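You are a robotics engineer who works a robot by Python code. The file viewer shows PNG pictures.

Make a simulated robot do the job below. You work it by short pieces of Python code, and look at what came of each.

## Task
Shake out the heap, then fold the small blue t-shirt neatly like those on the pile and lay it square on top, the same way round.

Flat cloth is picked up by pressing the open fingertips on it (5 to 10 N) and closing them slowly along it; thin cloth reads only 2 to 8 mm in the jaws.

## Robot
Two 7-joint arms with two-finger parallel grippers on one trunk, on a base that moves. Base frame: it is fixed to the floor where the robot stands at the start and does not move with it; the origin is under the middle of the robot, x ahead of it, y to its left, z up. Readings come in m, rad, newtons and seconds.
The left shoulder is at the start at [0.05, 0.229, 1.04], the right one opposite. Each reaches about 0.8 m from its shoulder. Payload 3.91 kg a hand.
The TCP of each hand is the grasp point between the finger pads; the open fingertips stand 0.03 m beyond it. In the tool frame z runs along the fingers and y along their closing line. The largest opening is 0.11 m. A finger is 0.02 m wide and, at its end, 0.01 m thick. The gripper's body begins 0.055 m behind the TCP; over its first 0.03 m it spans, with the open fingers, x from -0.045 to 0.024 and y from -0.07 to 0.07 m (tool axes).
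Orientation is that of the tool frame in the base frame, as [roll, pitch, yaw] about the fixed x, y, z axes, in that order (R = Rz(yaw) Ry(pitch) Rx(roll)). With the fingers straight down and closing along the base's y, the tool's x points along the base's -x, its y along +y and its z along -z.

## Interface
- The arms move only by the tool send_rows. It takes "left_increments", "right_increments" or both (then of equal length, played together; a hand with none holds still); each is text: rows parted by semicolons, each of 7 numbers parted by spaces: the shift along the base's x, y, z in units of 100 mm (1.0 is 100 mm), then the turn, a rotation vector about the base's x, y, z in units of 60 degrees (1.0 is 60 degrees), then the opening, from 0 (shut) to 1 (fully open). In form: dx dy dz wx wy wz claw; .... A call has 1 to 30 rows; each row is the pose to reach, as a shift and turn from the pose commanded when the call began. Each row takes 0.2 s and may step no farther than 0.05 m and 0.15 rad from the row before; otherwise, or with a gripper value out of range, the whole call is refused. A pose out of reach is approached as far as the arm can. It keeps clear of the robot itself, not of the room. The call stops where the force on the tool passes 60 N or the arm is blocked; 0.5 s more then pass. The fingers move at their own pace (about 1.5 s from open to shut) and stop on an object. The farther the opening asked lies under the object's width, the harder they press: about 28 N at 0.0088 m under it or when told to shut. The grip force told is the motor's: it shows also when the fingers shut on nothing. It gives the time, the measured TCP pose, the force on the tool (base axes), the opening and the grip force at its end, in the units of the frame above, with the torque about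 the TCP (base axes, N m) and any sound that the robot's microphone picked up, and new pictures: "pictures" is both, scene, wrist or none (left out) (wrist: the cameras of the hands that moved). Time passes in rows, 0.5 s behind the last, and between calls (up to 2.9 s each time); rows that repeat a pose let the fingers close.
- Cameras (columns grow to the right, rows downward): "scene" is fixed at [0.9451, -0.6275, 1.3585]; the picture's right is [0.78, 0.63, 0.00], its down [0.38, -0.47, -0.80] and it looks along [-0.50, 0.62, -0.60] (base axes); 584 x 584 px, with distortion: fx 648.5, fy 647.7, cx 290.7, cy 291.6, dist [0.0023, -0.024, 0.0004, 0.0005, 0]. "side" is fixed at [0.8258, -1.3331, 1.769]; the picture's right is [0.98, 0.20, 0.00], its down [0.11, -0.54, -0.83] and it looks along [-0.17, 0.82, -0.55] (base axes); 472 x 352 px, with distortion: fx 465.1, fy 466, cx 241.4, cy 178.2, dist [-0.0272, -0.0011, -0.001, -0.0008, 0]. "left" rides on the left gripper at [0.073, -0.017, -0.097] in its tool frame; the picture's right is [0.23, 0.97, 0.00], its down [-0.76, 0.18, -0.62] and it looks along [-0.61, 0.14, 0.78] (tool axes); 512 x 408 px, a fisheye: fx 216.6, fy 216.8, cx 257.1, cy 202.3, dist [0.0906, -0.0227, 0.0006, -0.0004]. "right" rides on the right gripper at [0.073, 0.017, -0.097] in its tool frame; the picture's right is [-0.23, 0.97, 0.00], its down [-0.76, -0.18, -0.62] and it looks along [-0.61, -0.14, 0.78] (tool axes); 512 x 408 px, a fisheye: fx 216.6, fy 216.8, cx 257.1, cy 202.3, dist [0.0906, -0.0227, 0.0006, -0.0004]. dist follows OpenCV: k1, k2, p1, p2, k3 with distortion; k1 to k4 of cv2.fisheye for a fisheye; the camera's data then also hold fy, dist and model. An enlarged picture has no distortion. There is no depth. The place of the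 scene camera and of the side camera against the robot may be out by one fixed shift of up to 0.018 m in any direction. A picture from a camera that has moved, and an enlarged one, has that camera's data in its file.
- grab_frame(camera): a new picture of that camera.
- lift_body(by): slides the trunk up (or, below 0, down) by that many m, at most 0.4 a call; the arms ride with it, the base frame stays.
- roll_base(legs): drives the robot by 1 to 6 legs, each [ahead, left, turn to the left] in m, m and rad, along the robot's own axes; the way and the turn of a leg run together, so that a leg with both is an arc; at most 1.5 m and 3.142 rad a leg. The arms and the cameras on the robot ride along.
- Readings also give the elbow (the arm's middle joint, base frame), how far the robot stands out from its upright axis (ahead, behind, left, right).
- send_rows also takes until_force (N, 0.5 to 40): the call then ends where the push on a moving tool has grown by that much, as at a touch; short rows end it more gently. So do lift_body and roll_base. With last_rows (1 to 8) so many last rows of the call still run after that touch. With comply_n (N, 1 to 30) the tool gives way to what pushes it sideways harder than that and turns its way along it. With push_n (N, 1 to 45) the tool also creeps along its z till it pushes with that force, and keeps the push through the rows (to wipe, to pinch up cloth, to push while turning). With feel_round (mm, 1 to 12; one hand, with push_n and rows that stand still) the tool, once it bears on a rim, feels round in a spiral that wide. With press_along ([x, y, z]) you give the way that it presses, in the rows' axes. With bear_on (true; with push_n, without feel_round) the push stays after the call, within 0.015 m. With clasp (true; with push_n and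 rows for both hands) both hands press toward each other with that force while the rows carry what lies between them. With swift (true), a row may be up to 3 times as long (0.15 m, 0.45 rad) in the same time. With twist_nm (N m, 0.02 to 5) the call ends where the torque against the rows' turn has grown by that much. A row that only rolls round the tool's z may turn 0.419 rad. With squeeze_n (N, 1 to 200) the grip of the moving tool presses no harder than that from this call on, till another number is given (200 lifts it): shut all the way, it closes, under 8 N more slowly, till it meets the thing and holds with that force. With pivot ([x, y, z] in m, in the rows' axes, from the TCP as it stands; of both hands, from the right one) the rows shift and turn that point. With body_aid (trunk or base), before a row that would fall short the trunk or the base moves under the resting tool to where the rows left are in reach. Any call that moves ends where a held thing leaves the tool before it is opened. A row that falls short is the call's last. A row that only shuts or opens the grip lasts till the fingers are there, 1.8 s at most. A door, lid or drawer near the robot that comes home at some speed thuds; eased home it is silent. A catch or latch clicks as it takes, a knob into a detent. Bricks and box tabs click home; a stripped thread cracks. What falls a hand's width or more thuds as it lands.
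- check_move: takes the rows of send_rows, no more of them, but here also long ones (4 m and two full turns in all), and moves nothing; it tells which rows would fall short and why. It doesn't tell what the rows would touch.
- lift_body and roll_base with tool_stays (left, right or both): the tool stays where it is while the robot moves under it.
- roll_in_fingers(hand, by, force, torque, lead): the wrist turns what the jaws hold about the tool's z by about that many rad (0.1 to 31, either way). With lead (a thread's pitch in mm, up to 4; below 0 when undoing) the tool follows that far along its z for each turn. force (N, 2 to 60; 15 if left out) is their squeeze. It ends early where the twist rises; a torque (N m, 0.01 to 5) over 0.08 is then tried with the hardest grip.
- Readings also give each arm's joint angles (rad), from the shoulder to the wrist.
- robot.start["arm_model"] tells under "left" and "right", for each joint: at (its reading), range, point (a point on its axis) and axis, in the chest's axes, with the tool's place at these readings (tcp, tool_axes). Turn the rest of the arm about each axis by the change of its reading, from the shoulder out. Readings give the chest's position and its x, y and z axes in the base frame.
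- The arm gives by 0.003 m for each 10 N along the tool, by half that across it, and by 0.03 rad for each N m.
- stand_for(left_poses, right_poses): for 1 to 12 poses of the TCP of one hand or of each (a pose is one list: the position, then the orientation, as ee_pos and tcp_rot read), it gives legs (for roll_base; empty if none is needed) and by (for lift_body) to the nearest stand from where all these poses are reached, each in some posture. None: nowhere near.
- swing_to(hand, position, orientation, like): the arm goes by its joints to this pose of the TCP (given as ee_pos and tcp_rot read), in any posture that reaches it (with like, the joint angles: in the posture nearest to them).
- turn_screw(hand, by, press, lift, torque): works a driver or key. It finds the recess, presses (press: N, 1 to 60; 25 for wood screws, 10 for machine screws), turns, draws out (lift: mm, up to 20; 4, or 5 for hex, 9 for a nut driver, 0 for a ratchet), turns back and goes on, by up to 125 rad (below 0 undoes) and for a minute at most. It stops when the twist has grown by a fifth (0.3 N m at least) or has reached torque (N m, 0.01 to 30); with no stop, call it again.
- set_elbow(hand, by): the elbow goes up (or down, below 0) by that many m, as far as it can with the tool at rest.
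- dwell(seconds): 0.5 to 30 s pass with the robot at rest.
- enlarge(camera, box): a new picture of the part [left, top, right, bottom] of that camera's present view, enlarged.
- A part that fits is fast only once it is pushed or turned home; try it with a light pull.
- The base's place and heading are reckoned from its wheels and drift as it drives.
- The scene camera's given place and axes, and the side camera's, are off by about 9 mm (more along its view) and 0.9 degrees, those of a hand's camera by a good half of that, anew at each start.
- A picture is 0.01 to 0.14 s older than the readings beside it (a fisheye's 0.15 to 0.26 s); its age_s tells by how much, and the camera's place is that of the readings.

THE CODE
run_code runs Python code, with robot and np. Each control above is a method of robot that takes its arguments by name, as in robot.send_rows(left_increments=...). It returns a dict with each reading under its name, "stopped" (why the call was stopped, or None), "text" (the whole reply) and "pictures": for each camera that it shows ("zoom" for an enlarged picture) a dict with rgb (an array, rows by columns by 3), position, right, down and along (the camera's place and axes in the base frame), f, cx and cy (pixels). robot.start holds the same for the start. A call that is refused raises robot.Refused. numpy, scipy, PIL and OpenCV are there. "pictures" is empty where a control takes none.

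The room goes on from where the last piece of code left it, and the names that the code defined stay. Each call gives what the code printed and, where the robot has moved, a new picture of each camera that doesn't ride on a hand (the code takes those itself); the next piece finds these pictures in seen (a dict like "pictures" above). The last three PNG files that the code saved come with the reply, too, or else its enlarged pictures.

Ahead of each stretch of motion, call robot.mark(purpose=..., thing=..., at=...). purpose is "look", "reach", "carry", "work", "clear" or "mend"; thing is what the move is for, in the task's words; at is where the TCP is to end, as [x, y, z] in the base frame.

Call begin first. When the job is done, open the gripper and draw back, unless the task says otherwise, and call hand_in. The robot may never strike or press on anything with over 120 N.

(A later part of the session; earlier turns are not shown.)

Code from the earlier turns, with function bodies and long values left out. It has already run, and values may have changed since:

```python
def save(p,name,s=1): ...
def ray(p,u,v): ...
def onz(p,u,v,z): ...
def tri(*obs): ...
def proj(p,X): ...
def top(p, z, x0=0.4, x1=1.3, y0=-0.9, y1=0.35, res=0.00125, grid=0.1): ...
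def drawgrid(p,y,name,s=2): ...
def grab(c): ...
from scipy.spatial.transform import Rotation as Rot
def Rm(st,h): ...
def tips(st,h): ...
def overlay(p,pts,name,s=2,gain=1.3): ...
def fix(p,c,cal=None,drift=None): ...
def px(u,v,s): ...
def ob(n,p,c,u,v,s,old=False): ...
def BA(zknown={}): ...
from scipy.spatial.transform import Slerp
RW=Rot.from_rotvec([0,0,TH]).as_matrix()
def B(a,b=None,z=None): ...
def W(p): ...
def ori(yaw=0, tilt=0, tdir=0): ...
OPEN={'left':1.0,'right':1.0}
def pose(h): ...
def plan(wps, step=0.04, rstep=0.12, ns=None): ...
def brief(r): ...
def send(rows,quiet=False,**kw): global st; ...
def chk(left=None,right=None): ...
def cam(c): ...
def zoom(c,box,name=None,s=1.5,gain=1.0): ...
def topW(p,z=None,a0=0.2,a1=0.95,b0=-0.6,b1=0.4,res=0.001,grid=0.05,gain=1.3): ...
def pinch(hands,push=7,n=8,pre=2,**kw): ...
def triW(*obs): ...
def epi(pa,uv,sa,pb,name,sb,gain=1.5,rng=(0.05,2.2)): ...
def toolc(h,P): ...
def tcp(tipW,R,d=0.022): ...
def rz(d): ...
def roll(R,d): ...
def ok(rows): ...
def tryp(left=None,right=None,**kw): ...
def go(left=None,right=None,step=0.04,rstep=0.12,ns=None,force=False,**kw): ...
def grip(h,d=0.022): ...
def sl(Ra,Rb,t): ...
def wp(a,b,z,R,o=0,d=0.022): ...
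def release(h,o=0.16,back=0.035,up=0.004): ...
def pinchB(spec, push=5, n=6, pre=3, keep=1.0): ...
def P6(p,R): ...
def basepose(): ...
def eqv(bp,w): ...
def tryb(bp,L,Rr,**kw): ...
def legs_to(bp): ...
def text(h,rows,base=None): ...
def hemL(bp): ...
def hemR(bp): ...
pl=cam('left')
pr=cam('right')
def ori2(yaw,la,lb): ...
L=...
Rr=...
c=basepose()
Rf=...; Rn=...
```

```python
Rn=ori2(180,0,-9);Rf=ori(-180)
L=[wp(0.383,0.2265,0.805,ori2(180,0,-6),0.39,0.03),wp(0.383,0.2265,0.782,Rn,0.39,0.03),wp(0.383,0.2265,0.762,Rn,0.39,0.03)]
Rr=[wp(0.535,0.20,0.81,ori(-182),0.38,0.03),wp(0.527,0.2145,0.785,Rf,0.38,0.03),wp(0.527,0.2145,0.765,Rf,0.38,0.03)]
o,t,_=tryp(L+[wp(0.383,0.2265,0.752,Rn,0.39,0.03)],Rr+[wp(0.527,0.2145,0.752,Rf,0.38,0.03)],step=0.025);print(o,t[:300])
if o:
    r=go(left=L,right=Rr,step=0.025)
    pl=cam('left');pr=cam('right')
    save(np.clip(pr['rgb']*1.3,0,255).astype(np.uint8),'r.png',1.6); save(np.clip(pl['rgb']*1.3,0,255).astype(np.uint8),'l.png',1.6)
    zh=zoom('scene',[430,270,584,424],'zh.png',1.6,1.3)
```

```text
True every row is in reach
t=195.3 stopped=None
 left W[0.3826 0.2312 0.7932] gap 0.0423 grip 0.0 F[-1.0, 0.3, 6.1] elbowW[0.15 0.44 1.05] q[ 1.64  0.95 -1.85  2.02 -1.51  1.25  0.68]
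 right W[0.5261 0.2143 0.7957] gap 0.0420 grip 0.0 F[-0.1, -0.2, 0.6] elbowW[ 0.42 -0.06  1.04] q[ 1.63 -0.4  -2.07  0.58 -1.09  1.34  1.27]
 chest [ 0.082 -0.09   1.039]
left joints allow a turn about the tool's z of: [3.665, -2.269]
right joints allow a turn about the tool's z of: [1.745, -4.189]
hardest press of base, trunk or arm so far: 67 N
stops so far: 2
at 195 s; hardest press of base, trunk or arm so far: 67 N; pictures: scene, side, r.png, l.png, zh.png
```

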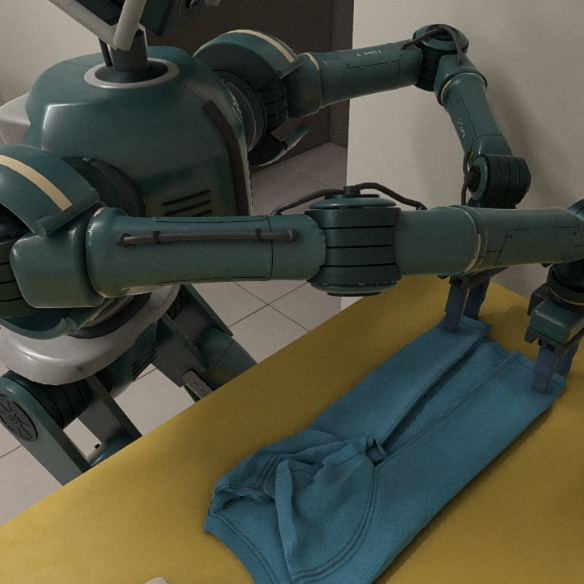

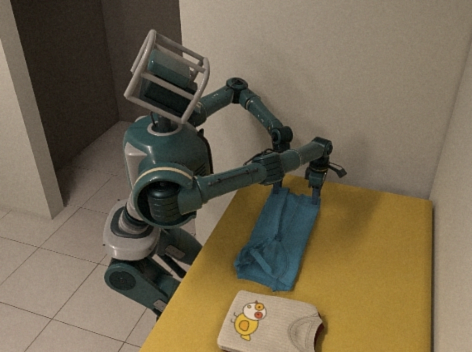

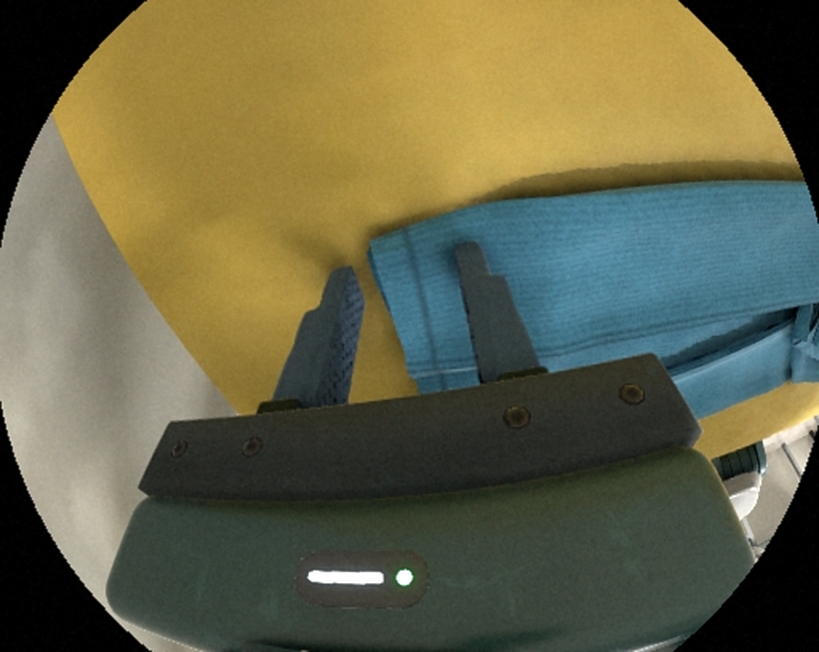

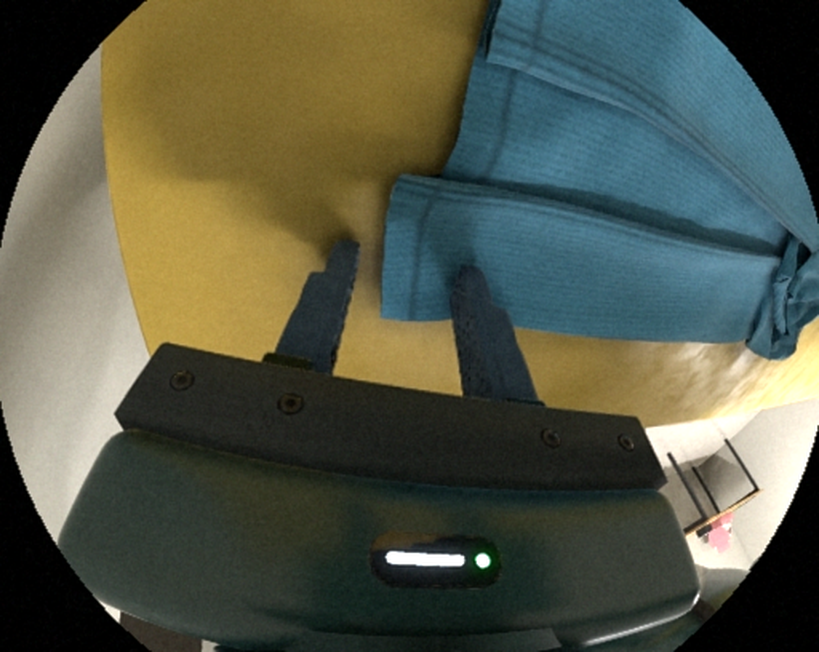

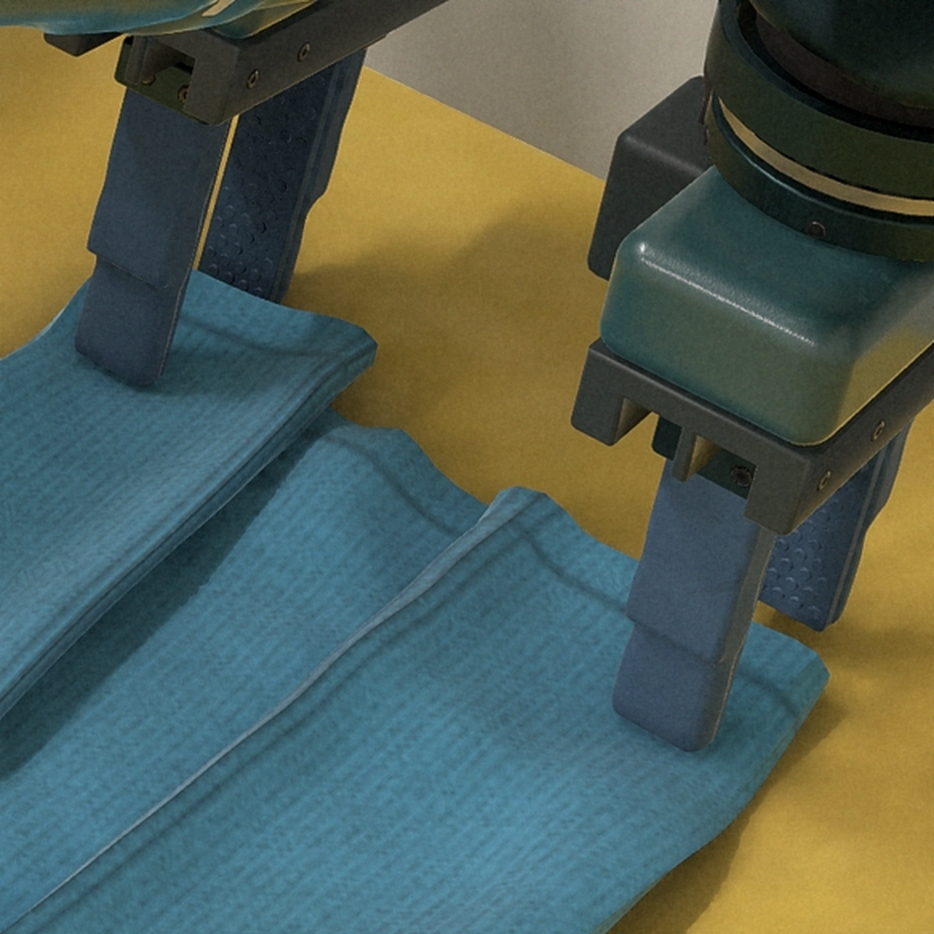

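```python
def pinchR(spec,push=6,n=6,pre=3,keep=0.7,endgap=0.005):
    # spec: hand -> (v outer->inner, R at start of closing, R at its end); the tips' middle is led
    rows={}
    for h,(v,R1,R2) in spec.items():
        p,R=pose(h);o=OPEN[h];v=RW@np.array([*v,0.]);t0=p+R[:,2]*0.03;half=(o*0.11-endgap)/2*keep
        S1=Slerp([0,1],Rot.from_matrix([R,R1]));S2=Slerp([0,1],Rot.from_matrix([R1,R2]));w=[]
        for i in range(pre):
            Q=S1(min(1,(i+1)/max(1,pre-1))).as_matrix();w.append((t0-Q[:,2]*0.03,Q,o))
        for i in range(n):
            f=(i+1)/n;Q=S2(f).as_matrix();w.append((t0+v*half*f-Q[:,2]*0.03,Q,o*(1-f)))
        rows[h]=w+[w[-1]]*2
    return send(rows,push_n=push)
robot.mark(purpose='work',thing='small blue t-shirt: pinch the hem corners',at=list(B(0.527,0.202,0.79)))
r=pinchR({'left':((0,-1),ori2(180,0,-3),ori2(180,0,-4)),'right':((0,-1),ori(-180),ori(-180))},push=6)
pl=cam('left');pr=cam('right')
save(np.clip(pr['rgb']*1.3,0,255).astype(np.uint8),'r.png',1.6); save(np.clip(pl['rgb']*1.3,0,255).astype(np.uint8),'l.png',1.6)
zh=zoom('scene',[430,270,584,424],'zh.png',1.6,1.3)
```

```text
t=197.8 stopped=None
 left W[0.3829 0.2152 0.7927] gap 0.0030 grip 15.5 F[-0.6, 1.0, 6.6] elbowW[0.17 0.43 1.05] q[ 1.65  0.89 -1.86  2.06 -1.59  1.28  0.8 ]
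 right W[0.5266 0.202  0.7911] gap 0.0050 grip 17.4 F[-0.8, 0.8, 5.9] elbowW[ 0.44 -0.08  1.05] q[ 1.66 -0.34 -2.08  0.71 -1.1   1.29  1.32]
 chest [ 0.082 -0.09   1.038]
left joints allow a turn about the tool's z of: [3.665, -2.094]
right joints allow a turn about the tool's z of: [1.745, -4.363]
hardest press of base, trunk or arm so far: 67 N
stops so far: 2
at 198 s; hardest press of base, trunk or arm so far: 67 N; pictures: scene, side, r.png, l.png, zh.png
```

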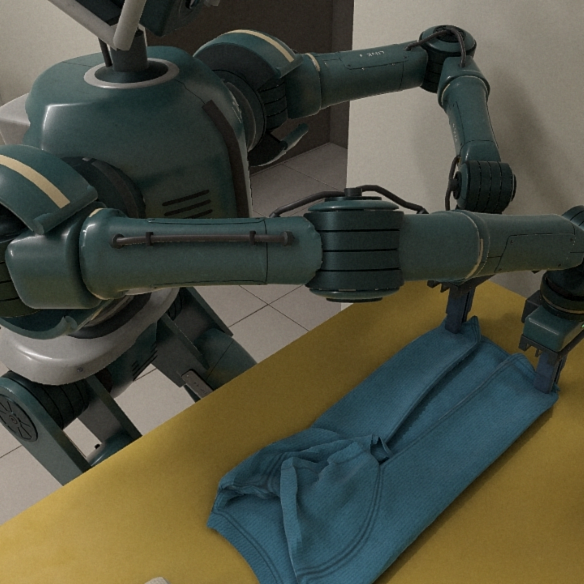

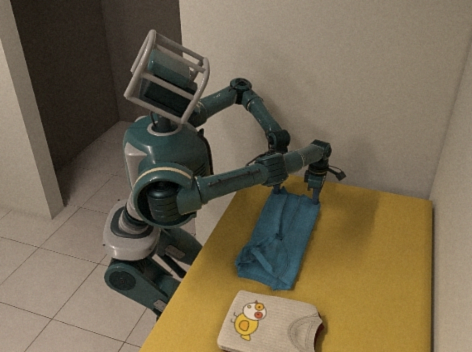

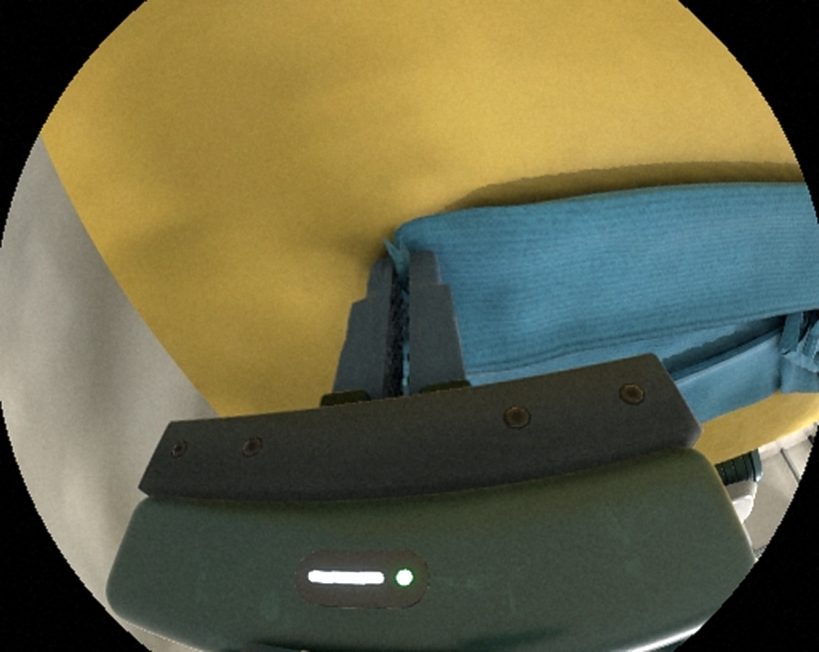

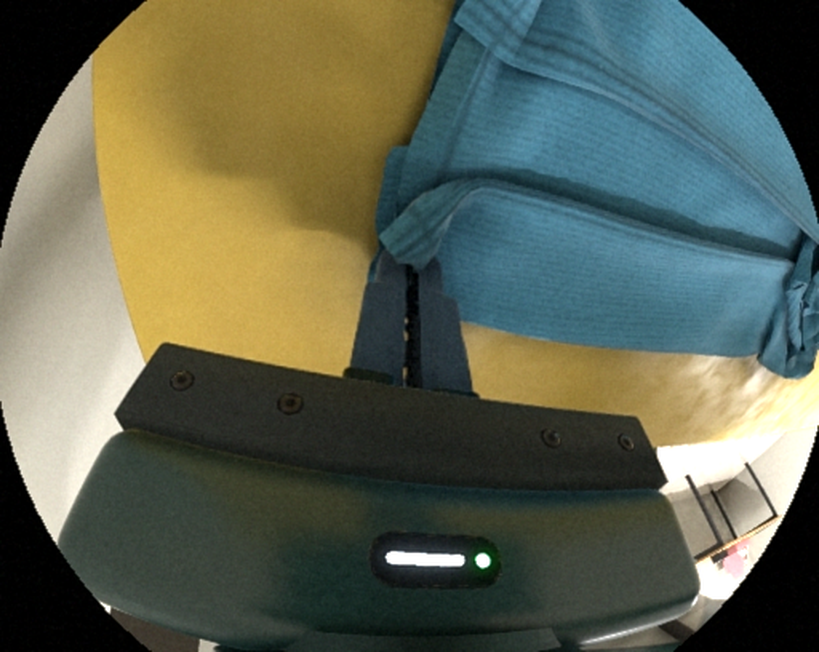

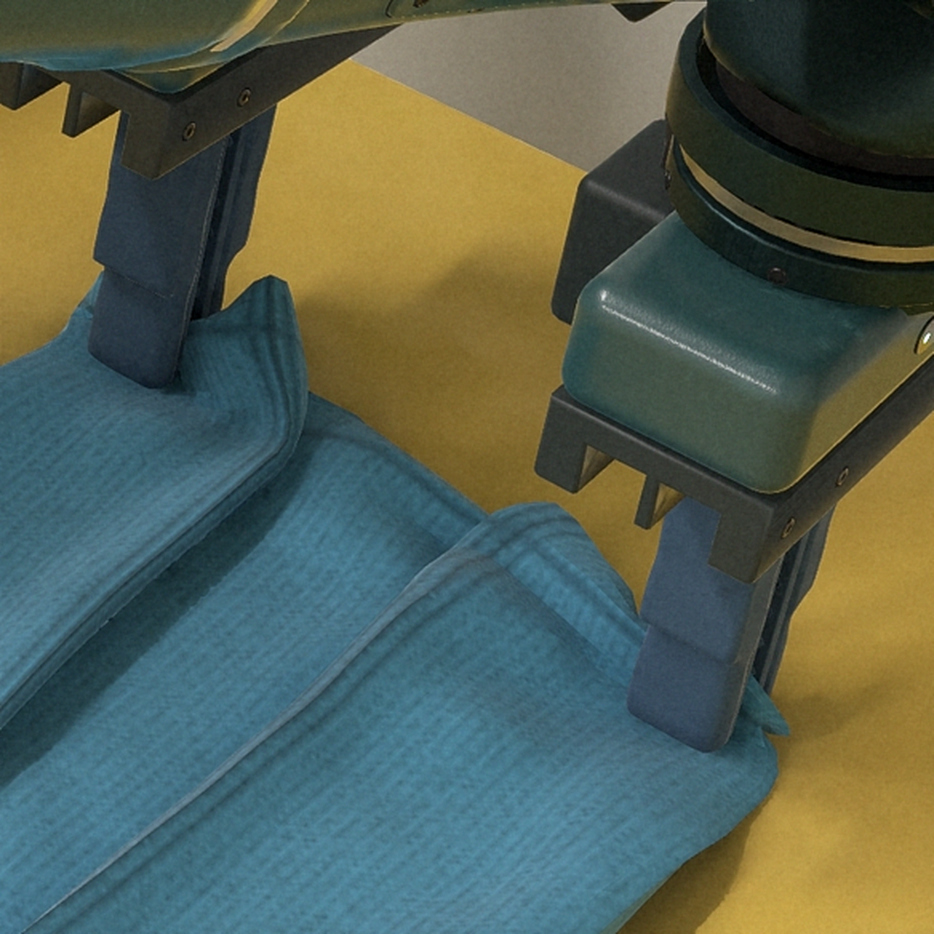

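```python
robot.mark(purpose='work',thing='small blue t-shirt: fold the hem up to the shoulders',at=list(B(0.527,0.185,0.845)))
gl,gr=grip('left'),grip('right');print(gl,gr)
r=go(left=[wp(0.383,gl[1]-0.002,0.79,ori(180)),wp(0.383,gl[1]-0.014,0.825,ori(180))],right=[wp(0.527,gr[1]-0.002,0.79,ori(-180)),wp(0.527,gr[1]-0.014,0.825,ori(-180))],step=0.018)
pl=cam('left');pr=cam('right')
save(np.clip(pr['rgb']*1.3,0,255).astype(np.uint8),'r.png',1.6); save(np.clip(pl['rgb']*1.3,0,255).astype(np.uint8),'l.png',1.6)
zh=zoom('scene',[410,250,584,424],'zh.png',1.6,1.3)
```

```text
[0.38313218 0.21359317 0.77076227] [0.52661887 0.20209886 0.76910024]
t=199.2 stopped=None
 left W[0.3826 0.2001 0.8449] gap 0.0025 grip 27.8 F[0.2, -0.3, -0.3] elbowW[0.18 0.42 1.07] q[ 1.76  0.82 -1.8   2.1  -1.5   1.44  0.9 ]
 right W[0.5271 0.1876 0.8446] gap 0.0050 grip 17.5 F[-0.1, 0.1, 0.5] elbowW[ 0.45 -0.1   1.09] q[ 1.78 -0.26 -2.02  0.85 -1.07  1.35  1.36]
 chest [ 0.083 -0.09   1.038]
left joints allow a turn about the tool's z of: [3.84, -2.094]
right joints allow a turn about the tool's z of: [1.745, -4.363]
hardest press of base, trunk or arm so far: 67 N
stops so far: 2
at 199 s; hardest press of base, trunk or arm so far: 67 N; pictures: scene, side, r.png, l.png, zh.png
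```

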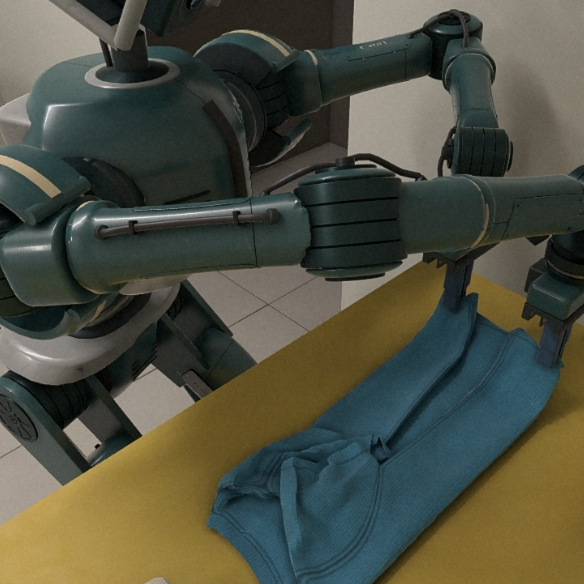

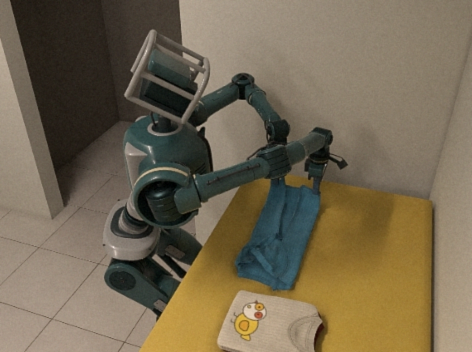

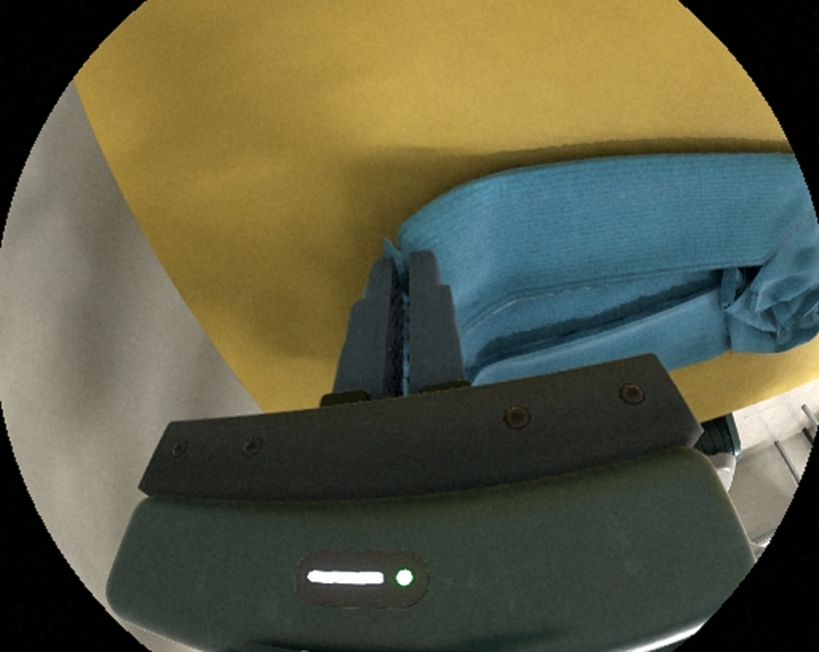

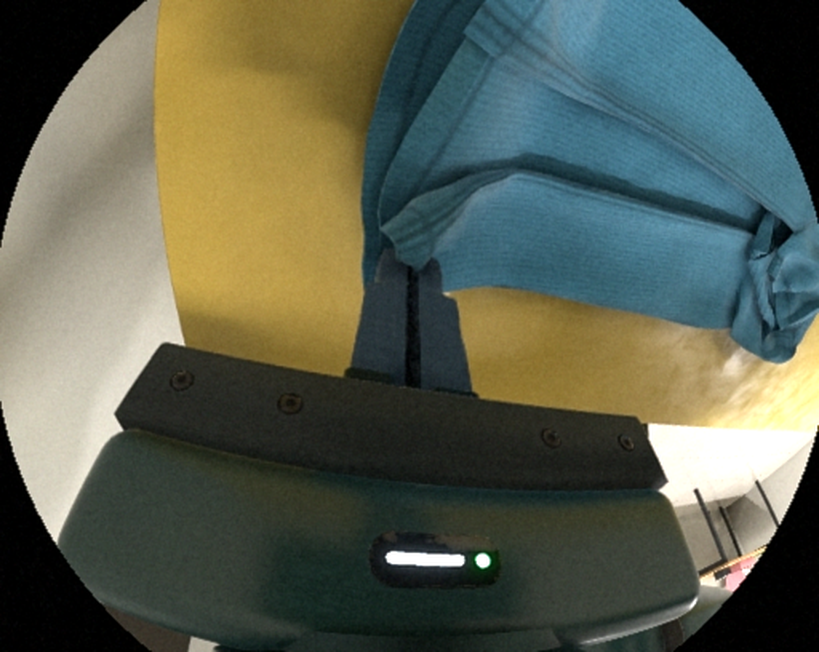

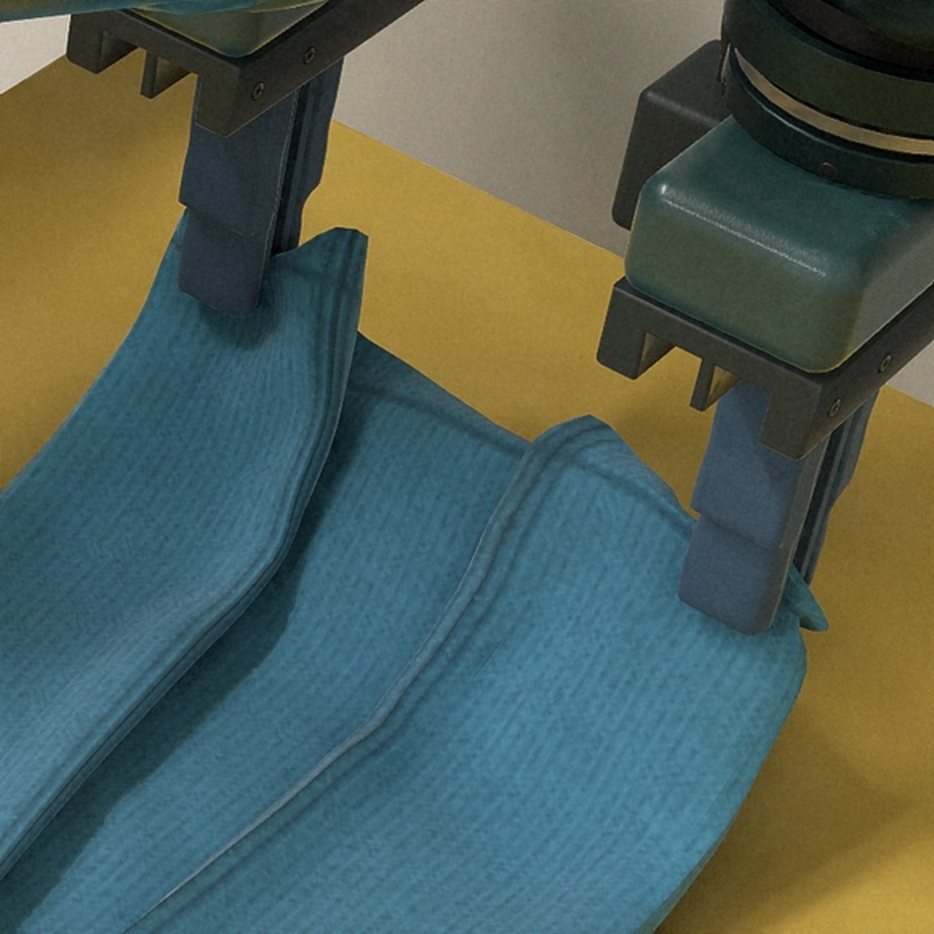

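```python
c=basepose();bp=(c[0],c[1]-0.24,c[2])
robot.mark(purpose='work',thing='small blue t-shirt: fold the hem up to the shoulders',at=list(B(0.527,-0.2,0.80)))
L=[wp(0.383,0.172,0.862,ori2(180,0,4)),wp(0.383,0.13,0.885,ori2(180,0,12))]
Rr=[wp(0.527,0.160,0.862,ori2(-180,0,4)),wp(0.527,0.118,0.885,ori2(-180,0,12))]
o,t,_=tryp(L+eqv(bp,[wp(0.383,-0.185,0.775,ori2(180,0,38))]),Rr+eqv(bp,[wp(0.527,-0.196,0.775,ori2(-180,0,38))]));print(o,t[:300])
if o:
    r=go(left=L,right=Rr,step=0.025,quiet=True)
    lg=legs_to(bp);print(lg)
    st=robot.roll_base(legs=[[lg[0],lg[1],0]]);brief(st);print(basepose())
    pl=cam('left');pr=cam('right')
    save(np.clip(pr['rgb']*1.3,0,255).astype(np.uint8),'r.png',1.6); save(np.clip(pl['rgb']*1.3,0,255).astype(np.uint8),'l.png',1.6)
    zd=zoom('side',[205,185,335,315],'zd.png',1.8,1.4)
```

```text
True every row is in reach
[-0.0840964167185675, -0.22478387997162305, 0.0]
t=203.5 stopped=None
 left W[ 0.3826 -0.1141  0.9056] gap 0.0025 grip 28.2 F[-0.2, -0.2, -0.1] elbowW[0.26 0.12 1.13] q[ 1.92  0.49 -1.74  2.09 -1.38  1.61  1.2 ]
 right W[ 0.5264 -0.1259  0.906 ] gap 0.0043 grip 27.8 F[-0.6, 0.0, -0.6] elbowW[ 0.49 -0.46  1.15] q[ 1.98  0.16 -1.95  1.44 -1.1   1.13  1.5 ]
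 chest [ 0.081 -0.328  1.038]
hardest press of base, trunk or arm so far: 67 N
stops so far: 2
[ 0.07891955 -0.32673556 20.45459329]
at 204 s; hardest press of base, trunk or arm so far: 67 N; pictures: scene, side, r.png, l.png, zd.png
```

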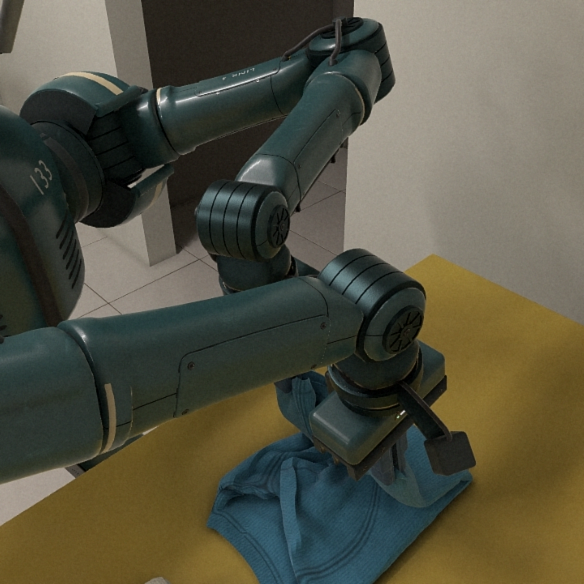

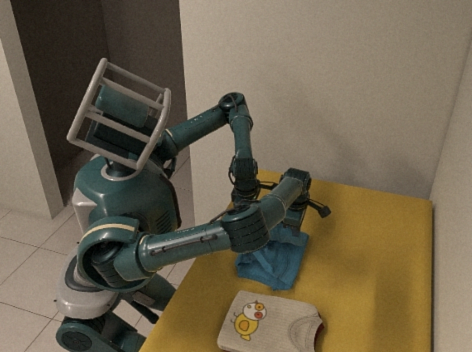

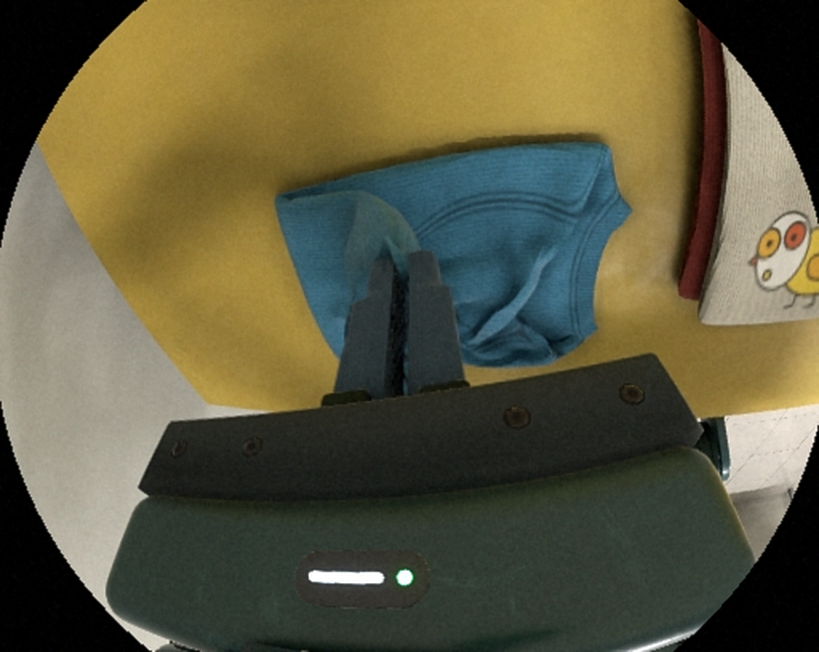

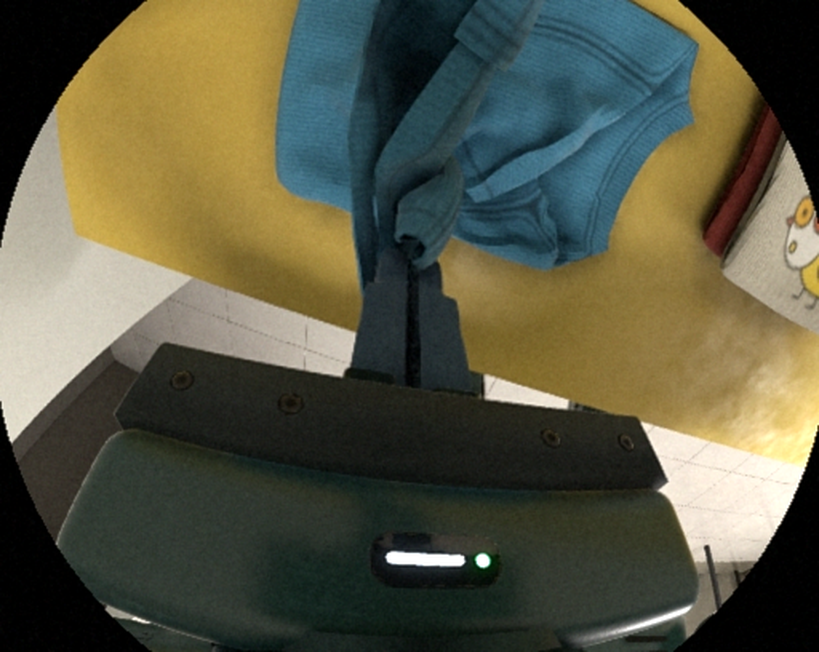

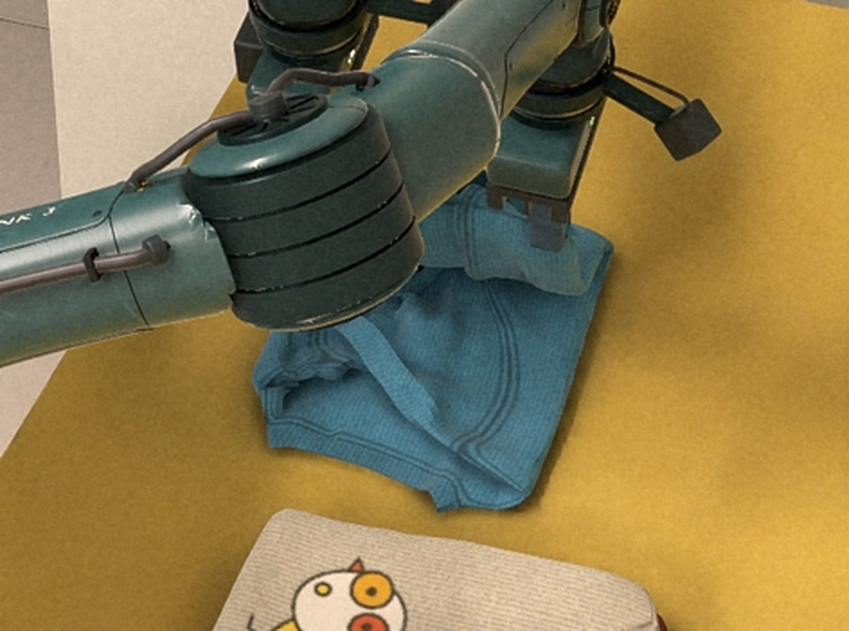

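```python
save(np.vstack([topW(pl,z=0.763,a0=0.32,a1=0.60,b0=-0.36,b1=0.08,res=0.0005),topW(pr,z=0.763,a0=0.32,a1=0.60,b0=-0.36,b1=0.08,res=0.0005)]),'t.png')
print('neck near',triW((pl,607,250,1.6),(pr,597,328,1.6),(zd,270,446,1.8)))
print('neck far',triW((pl,692,122,1.6),(pr,632,210,1.6),(zd,441,511,1.8)))
print('neck far LR',triW((pl,692,122,1.6),(pr,632,210,1.6)))
print('shoulder far',triW((pl,697,43,1.6),(pr,609,147,1.6)))
print(grip('left',0.03),grip('right',0.03))
```

```text
neck near (array([ 0.3873, -0.2344,  0.7615]), [0.0013, 0.0026, 0.0023])
neck far (array([ 0.4976, -0.2516,  0.7607]), [0.0011, 0.0033, 0.004])
neck far LR (array([ 0.496 , -0.2496,  0.7653]), [0.0003, 0.0003])
shoulder far (array([ 0.5433, -0.229 ,  0.7734]), [0.0, 0.0])
[ 0.38265218 -0.107931    0.87623179] [ 0.52634629 -0.11975858  0.87664423]
at 204 s; hardest press of base, trunk or arm so far: 67 N; pictures: t.png
```

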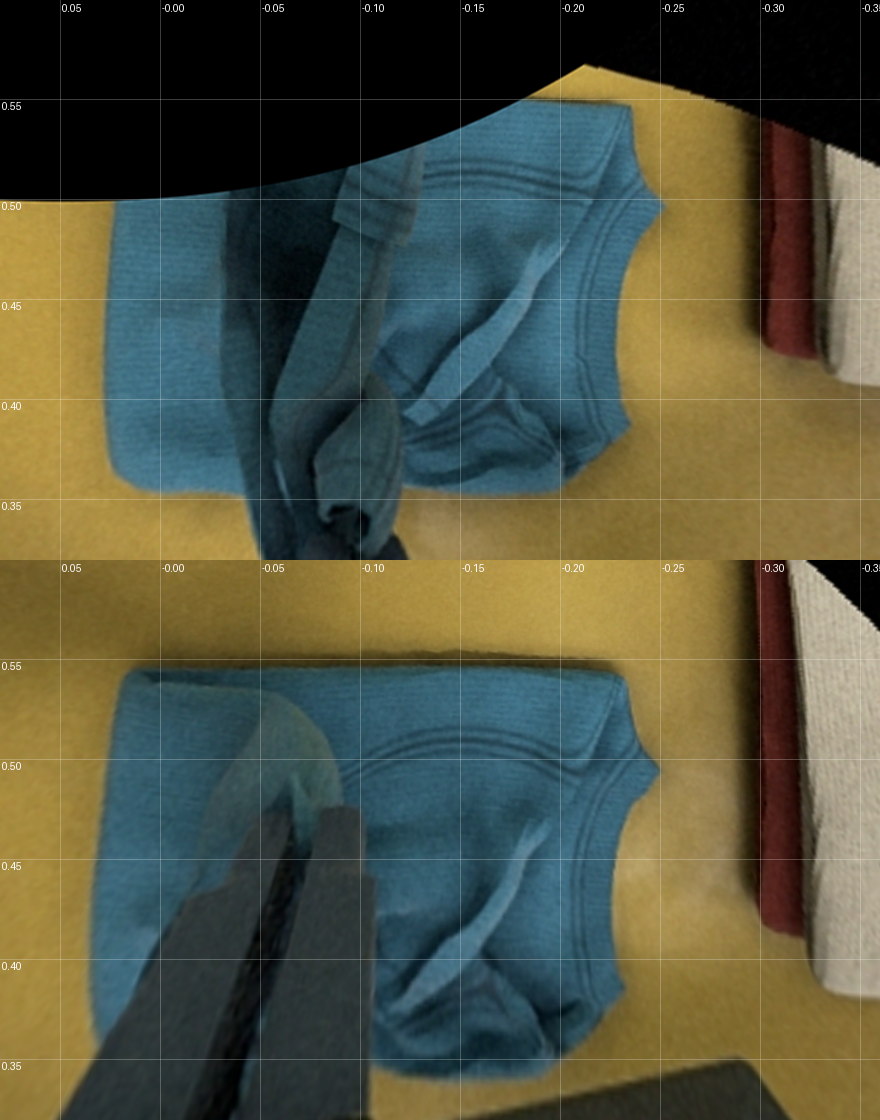

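```python
robot.mark(purpose='work',thing='small blue t-shirt: lay the hem on the shoulders',at=list(B(0.523,-0.21,0.805)))
L=[wp(0.381,-0.16,0.838,ori2(180,0,22),0,0.03),wp(0.380,-0.186,0.803,ori2(180,0,30),0,0.03),wp(0.380,-0.188,0.782,ori2(180,0,32),0,0.03)]
Rr=[wp(0.524,-0.17,0.836,ori2(-180,0,22),0,0.03),wp(0.523,-0.195,0.80,ori2(-180,0,30),0,0.03),wp(0.523,-0.197,0.778,ori2(-180,0,32),0,0.03)]
r=go(left=L,right=Rr,step=0.02)
pl=cam('left');pr=cam('right')
save(np.clip(pr['rgb']*1.3,0,255).astype(np.uint8),'r.png',1.6); save(np.clip(pl['rgb']*1.3,0,255).astype(np.uint8),'l.png',1.6)
zh=zoom('scene',[170,340,490,584],'zh.png',1.6,1.3)
```

```text
t=206.1 stopped=None
 left W[ 0.3796 -0.2044  0.8074] gap 0.0025 grip 28.1 F[-0.1, -0.4, 0.2] elbowW[ 0.35 -0.03  1.09] q[ 1.78 -0.09 -1.96  1.86 -1.5   1.69  1.53]
 right W[ 0.5225 -0.2129  0.8035] gap 0.0040 grip 28.0 F[-1.8, 0.2, -1.4] elbowW[ 0.51 -0.59  1.09] q[ 1.82  0.59 -2.12  1.9  -1.51  0.56  1.6 ]
 chest [ 0.081 -0.329  1.038]
left joints allow a turn about the tool's z of: [4.538, -1.396]
right joints allow a turn about the tool's z of: [1.92, -4.538]
hardest press of base, trunk or arm so far: 67 N
stops so far: 2
at 206 s; hardest press of base, trunk or arm so far: 67 N; pictures: scene, side, r.png, l.png, zh.png
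```

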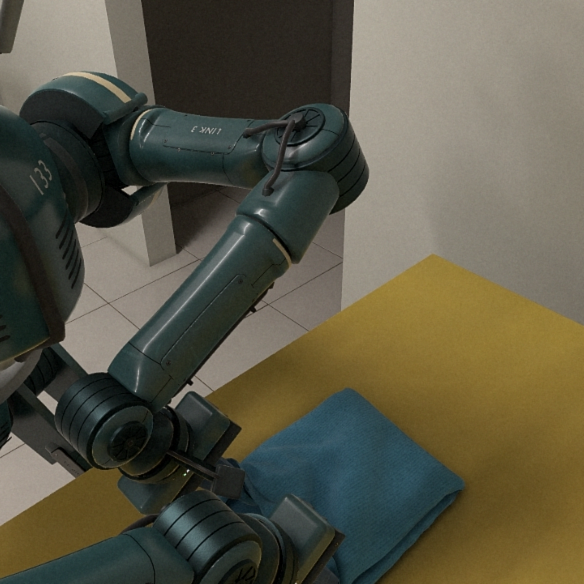

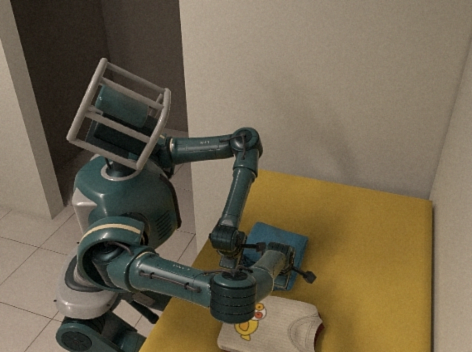

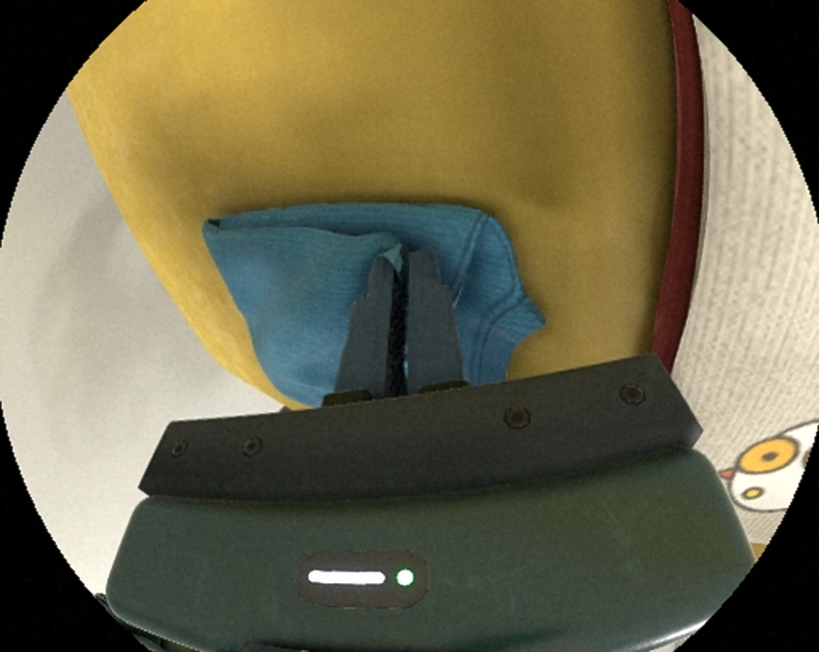

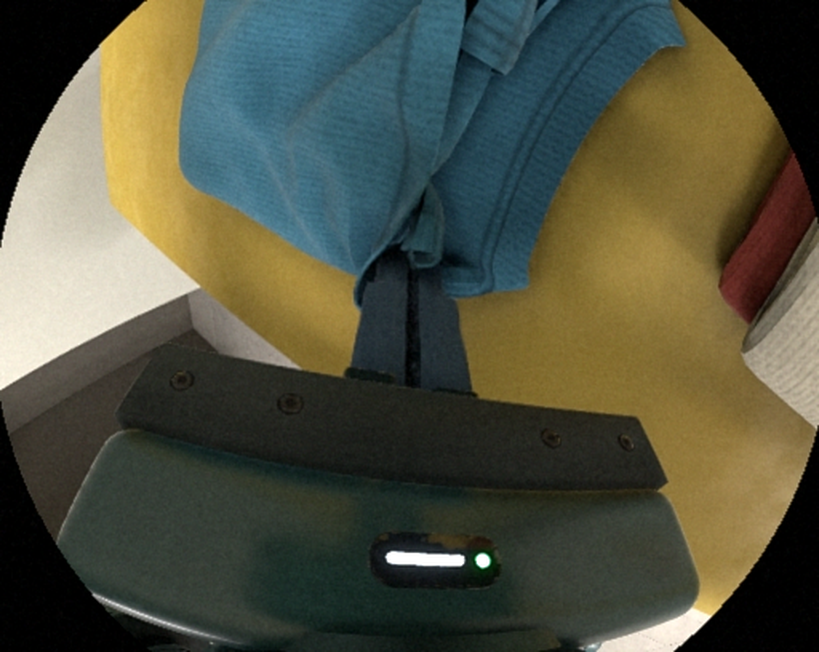

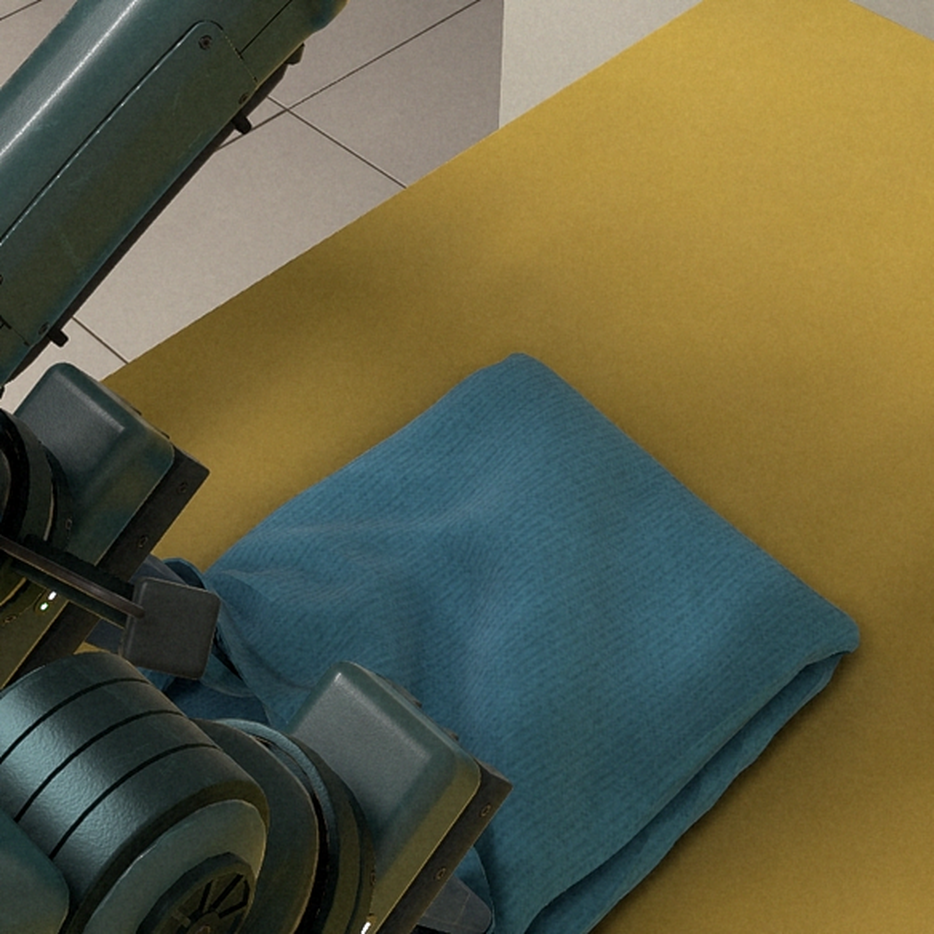

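```python
brief(st)
ps=cam('scene');pl=cam('left');pr=cam('right')
save(topW(ps,z=0.772,a0=0.30,a1=0.62,b0=-0.30,b1=0.08,res=0.0005),'t.png')
save(np.vstack([topW(pl,z=0.775,a0=0.33,a1=0.58,b0=-0.30,b1=0.06,res=0.0005),topW(pr,z=0.775,a0=0.33,a1=0.58,b0=-0.30,b1=0.06,res=0.0005)]),'t2.png')
zr=zoom('right',[190,100,360,230],'zr.png',1.6,1.4)
```

```text
t=206.1 stopped=None
 left W[ 0.3796 -0.2044  0.8074] gap 0.0025 grip 28.1 F[-0.1, -0.4, 0.2] elbowW[ 0.35 -0.03  1.09] q[ 1.78 -0.09 -1.96  1.86 -1.5   1.69  1.53]
 right W[ 0.5225 -0.2129  0.8035] gap 0.0040 grip 28.0 F[-1.8, 0.2, -1.4] elbowW[ 0.51 -0.59  1.09] q[ 1.82  0.59 -2.12  1.9  -1.51  0.56  1.6 ]
 chest [ 0.081 -0.329  1.038]
left joints allow a turn about the tool's z of: [4.538, -1.396]
right joints allow a turn about the tool's z of: [1.92, -4.538]
hardest press of base, trunk or arm so far: 67 N
stops so far: 2
at 206 s; hardest press of base, trunk or arm so far: 67 N; pictures: t.png, t2.png, zr.png
```

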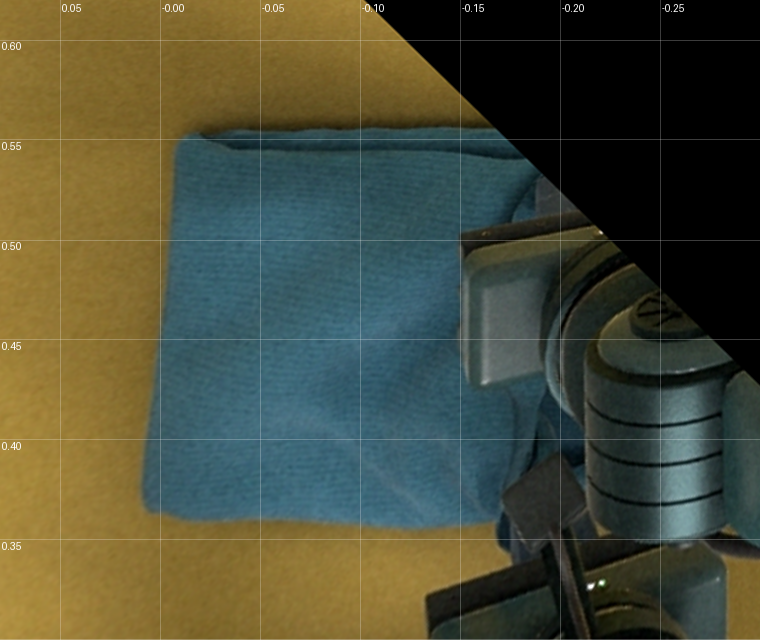

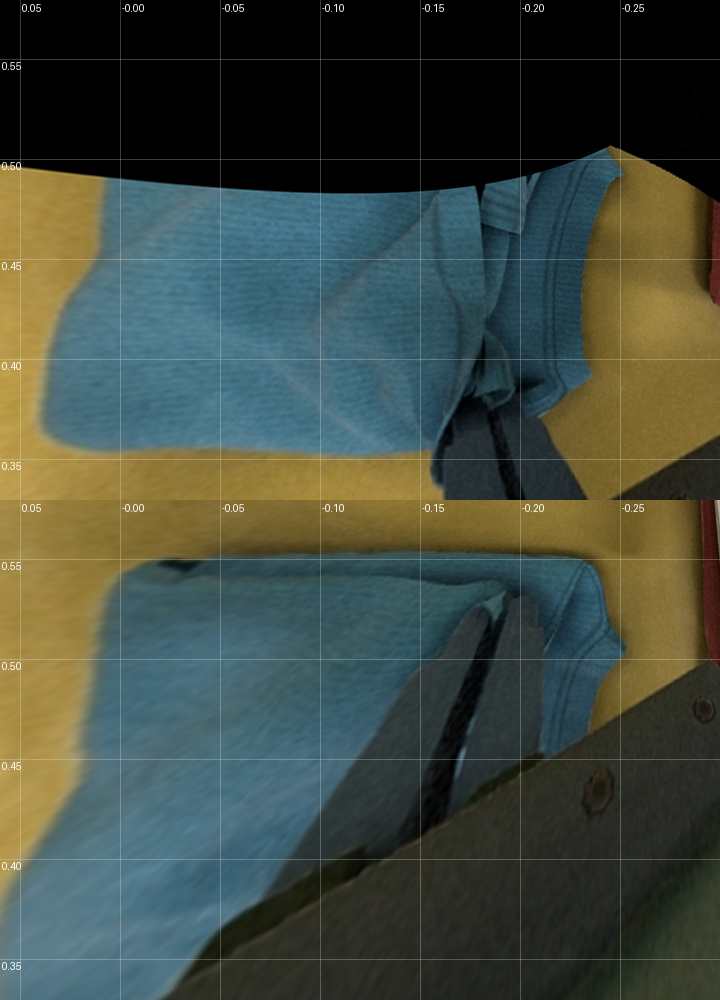

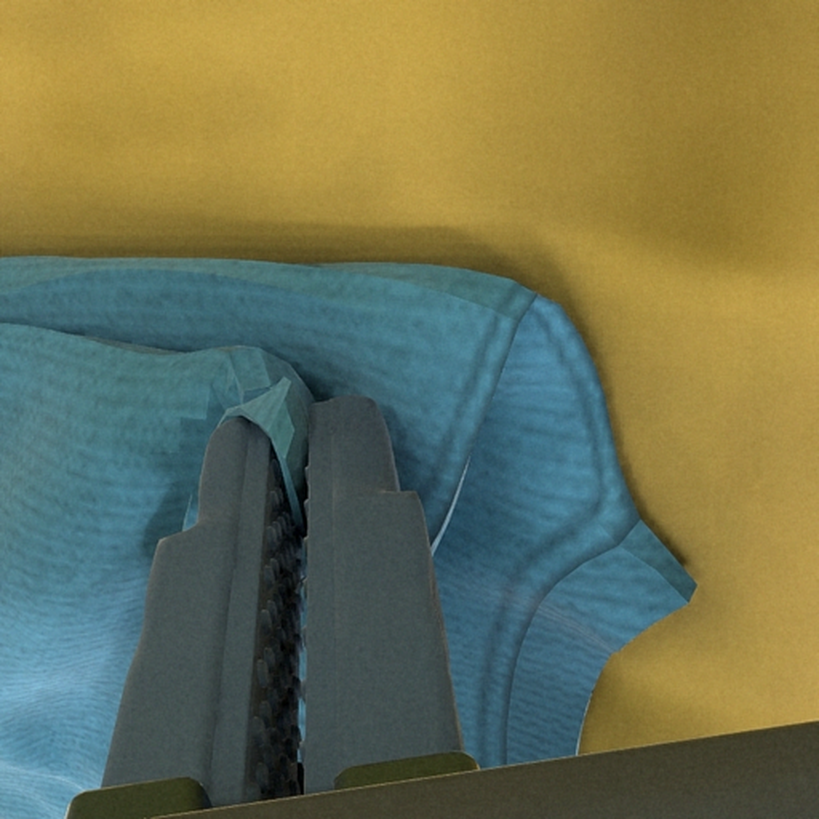

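```python
robot.mark(purpose='work',thing='small blue t-shirt: lay the hem on the shoulders',at=list(B(0.528,-0.231,0.806)))
L=[wp(0.380,-0.197,0.786,ori2(180,0,32),0,0.03),wp(0.380,-0.207,0.783,ori2(180,0,32),0,0.03)]
Rr=[wp(0.526,-0.206,0.783,ori2(-180,0,32),0,0.03),wp(0.528,-0.215,0.779,ori2(-180,0,32),0,0.03)]
r=go(left=L,right=Rr,step=0.008)
ps=cam('scene');pl=cam('left');pr=cam('right')
save(topW(ps,z=0.772,a0=0.30,a1=0.62,b0=-0.30,b1=0.08,res=0.0005),'t.png')
save(np.vstack([topW(pl,z=0.775,a0=0.33,a1=0.58,b0=-0.30,b1=0.06,res=0.0005),topW(pr,z=0.775,a0=0.33,a1=0.58,b0=-0.30,b1=0.06,res=0.0005)]),'t2.png')
```

```text
t=207.4 stopped=None
 left W[ 0.3798 -0.2232  0.8084] gap 0.0025 grip 28.0 F[0.0, -0.2, -0.2] elbowW[ 0.35 -0.05  1.09] q[ 1.77 -0.14 -1.94  1.82 -1.47  1.7   1.54]
 right W[ 0.5279 -0.2307  0.8049] gap 0.0040 grip 28.1 F[-2.0, 0.3, -1.5] elbowW[ 0.5 -0.6  1.1] q[ 1.84  0.64 -2.14  1.92 -1.49  0.56  1.55]
 chest [ 0.081 -0.329  1.037]
left joints allow a turn about the tool's z of: [4.538, -1.396]
right joints allow a turn about the tool's z of: [1.92, -4.538]
hardest press of base, trunk or arm so far: 67 N
stops so far: 2
at 208 s; hardest press of base, trunk or arm so far: 67 N; pictures: scene, side, t.png, t2.png
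```

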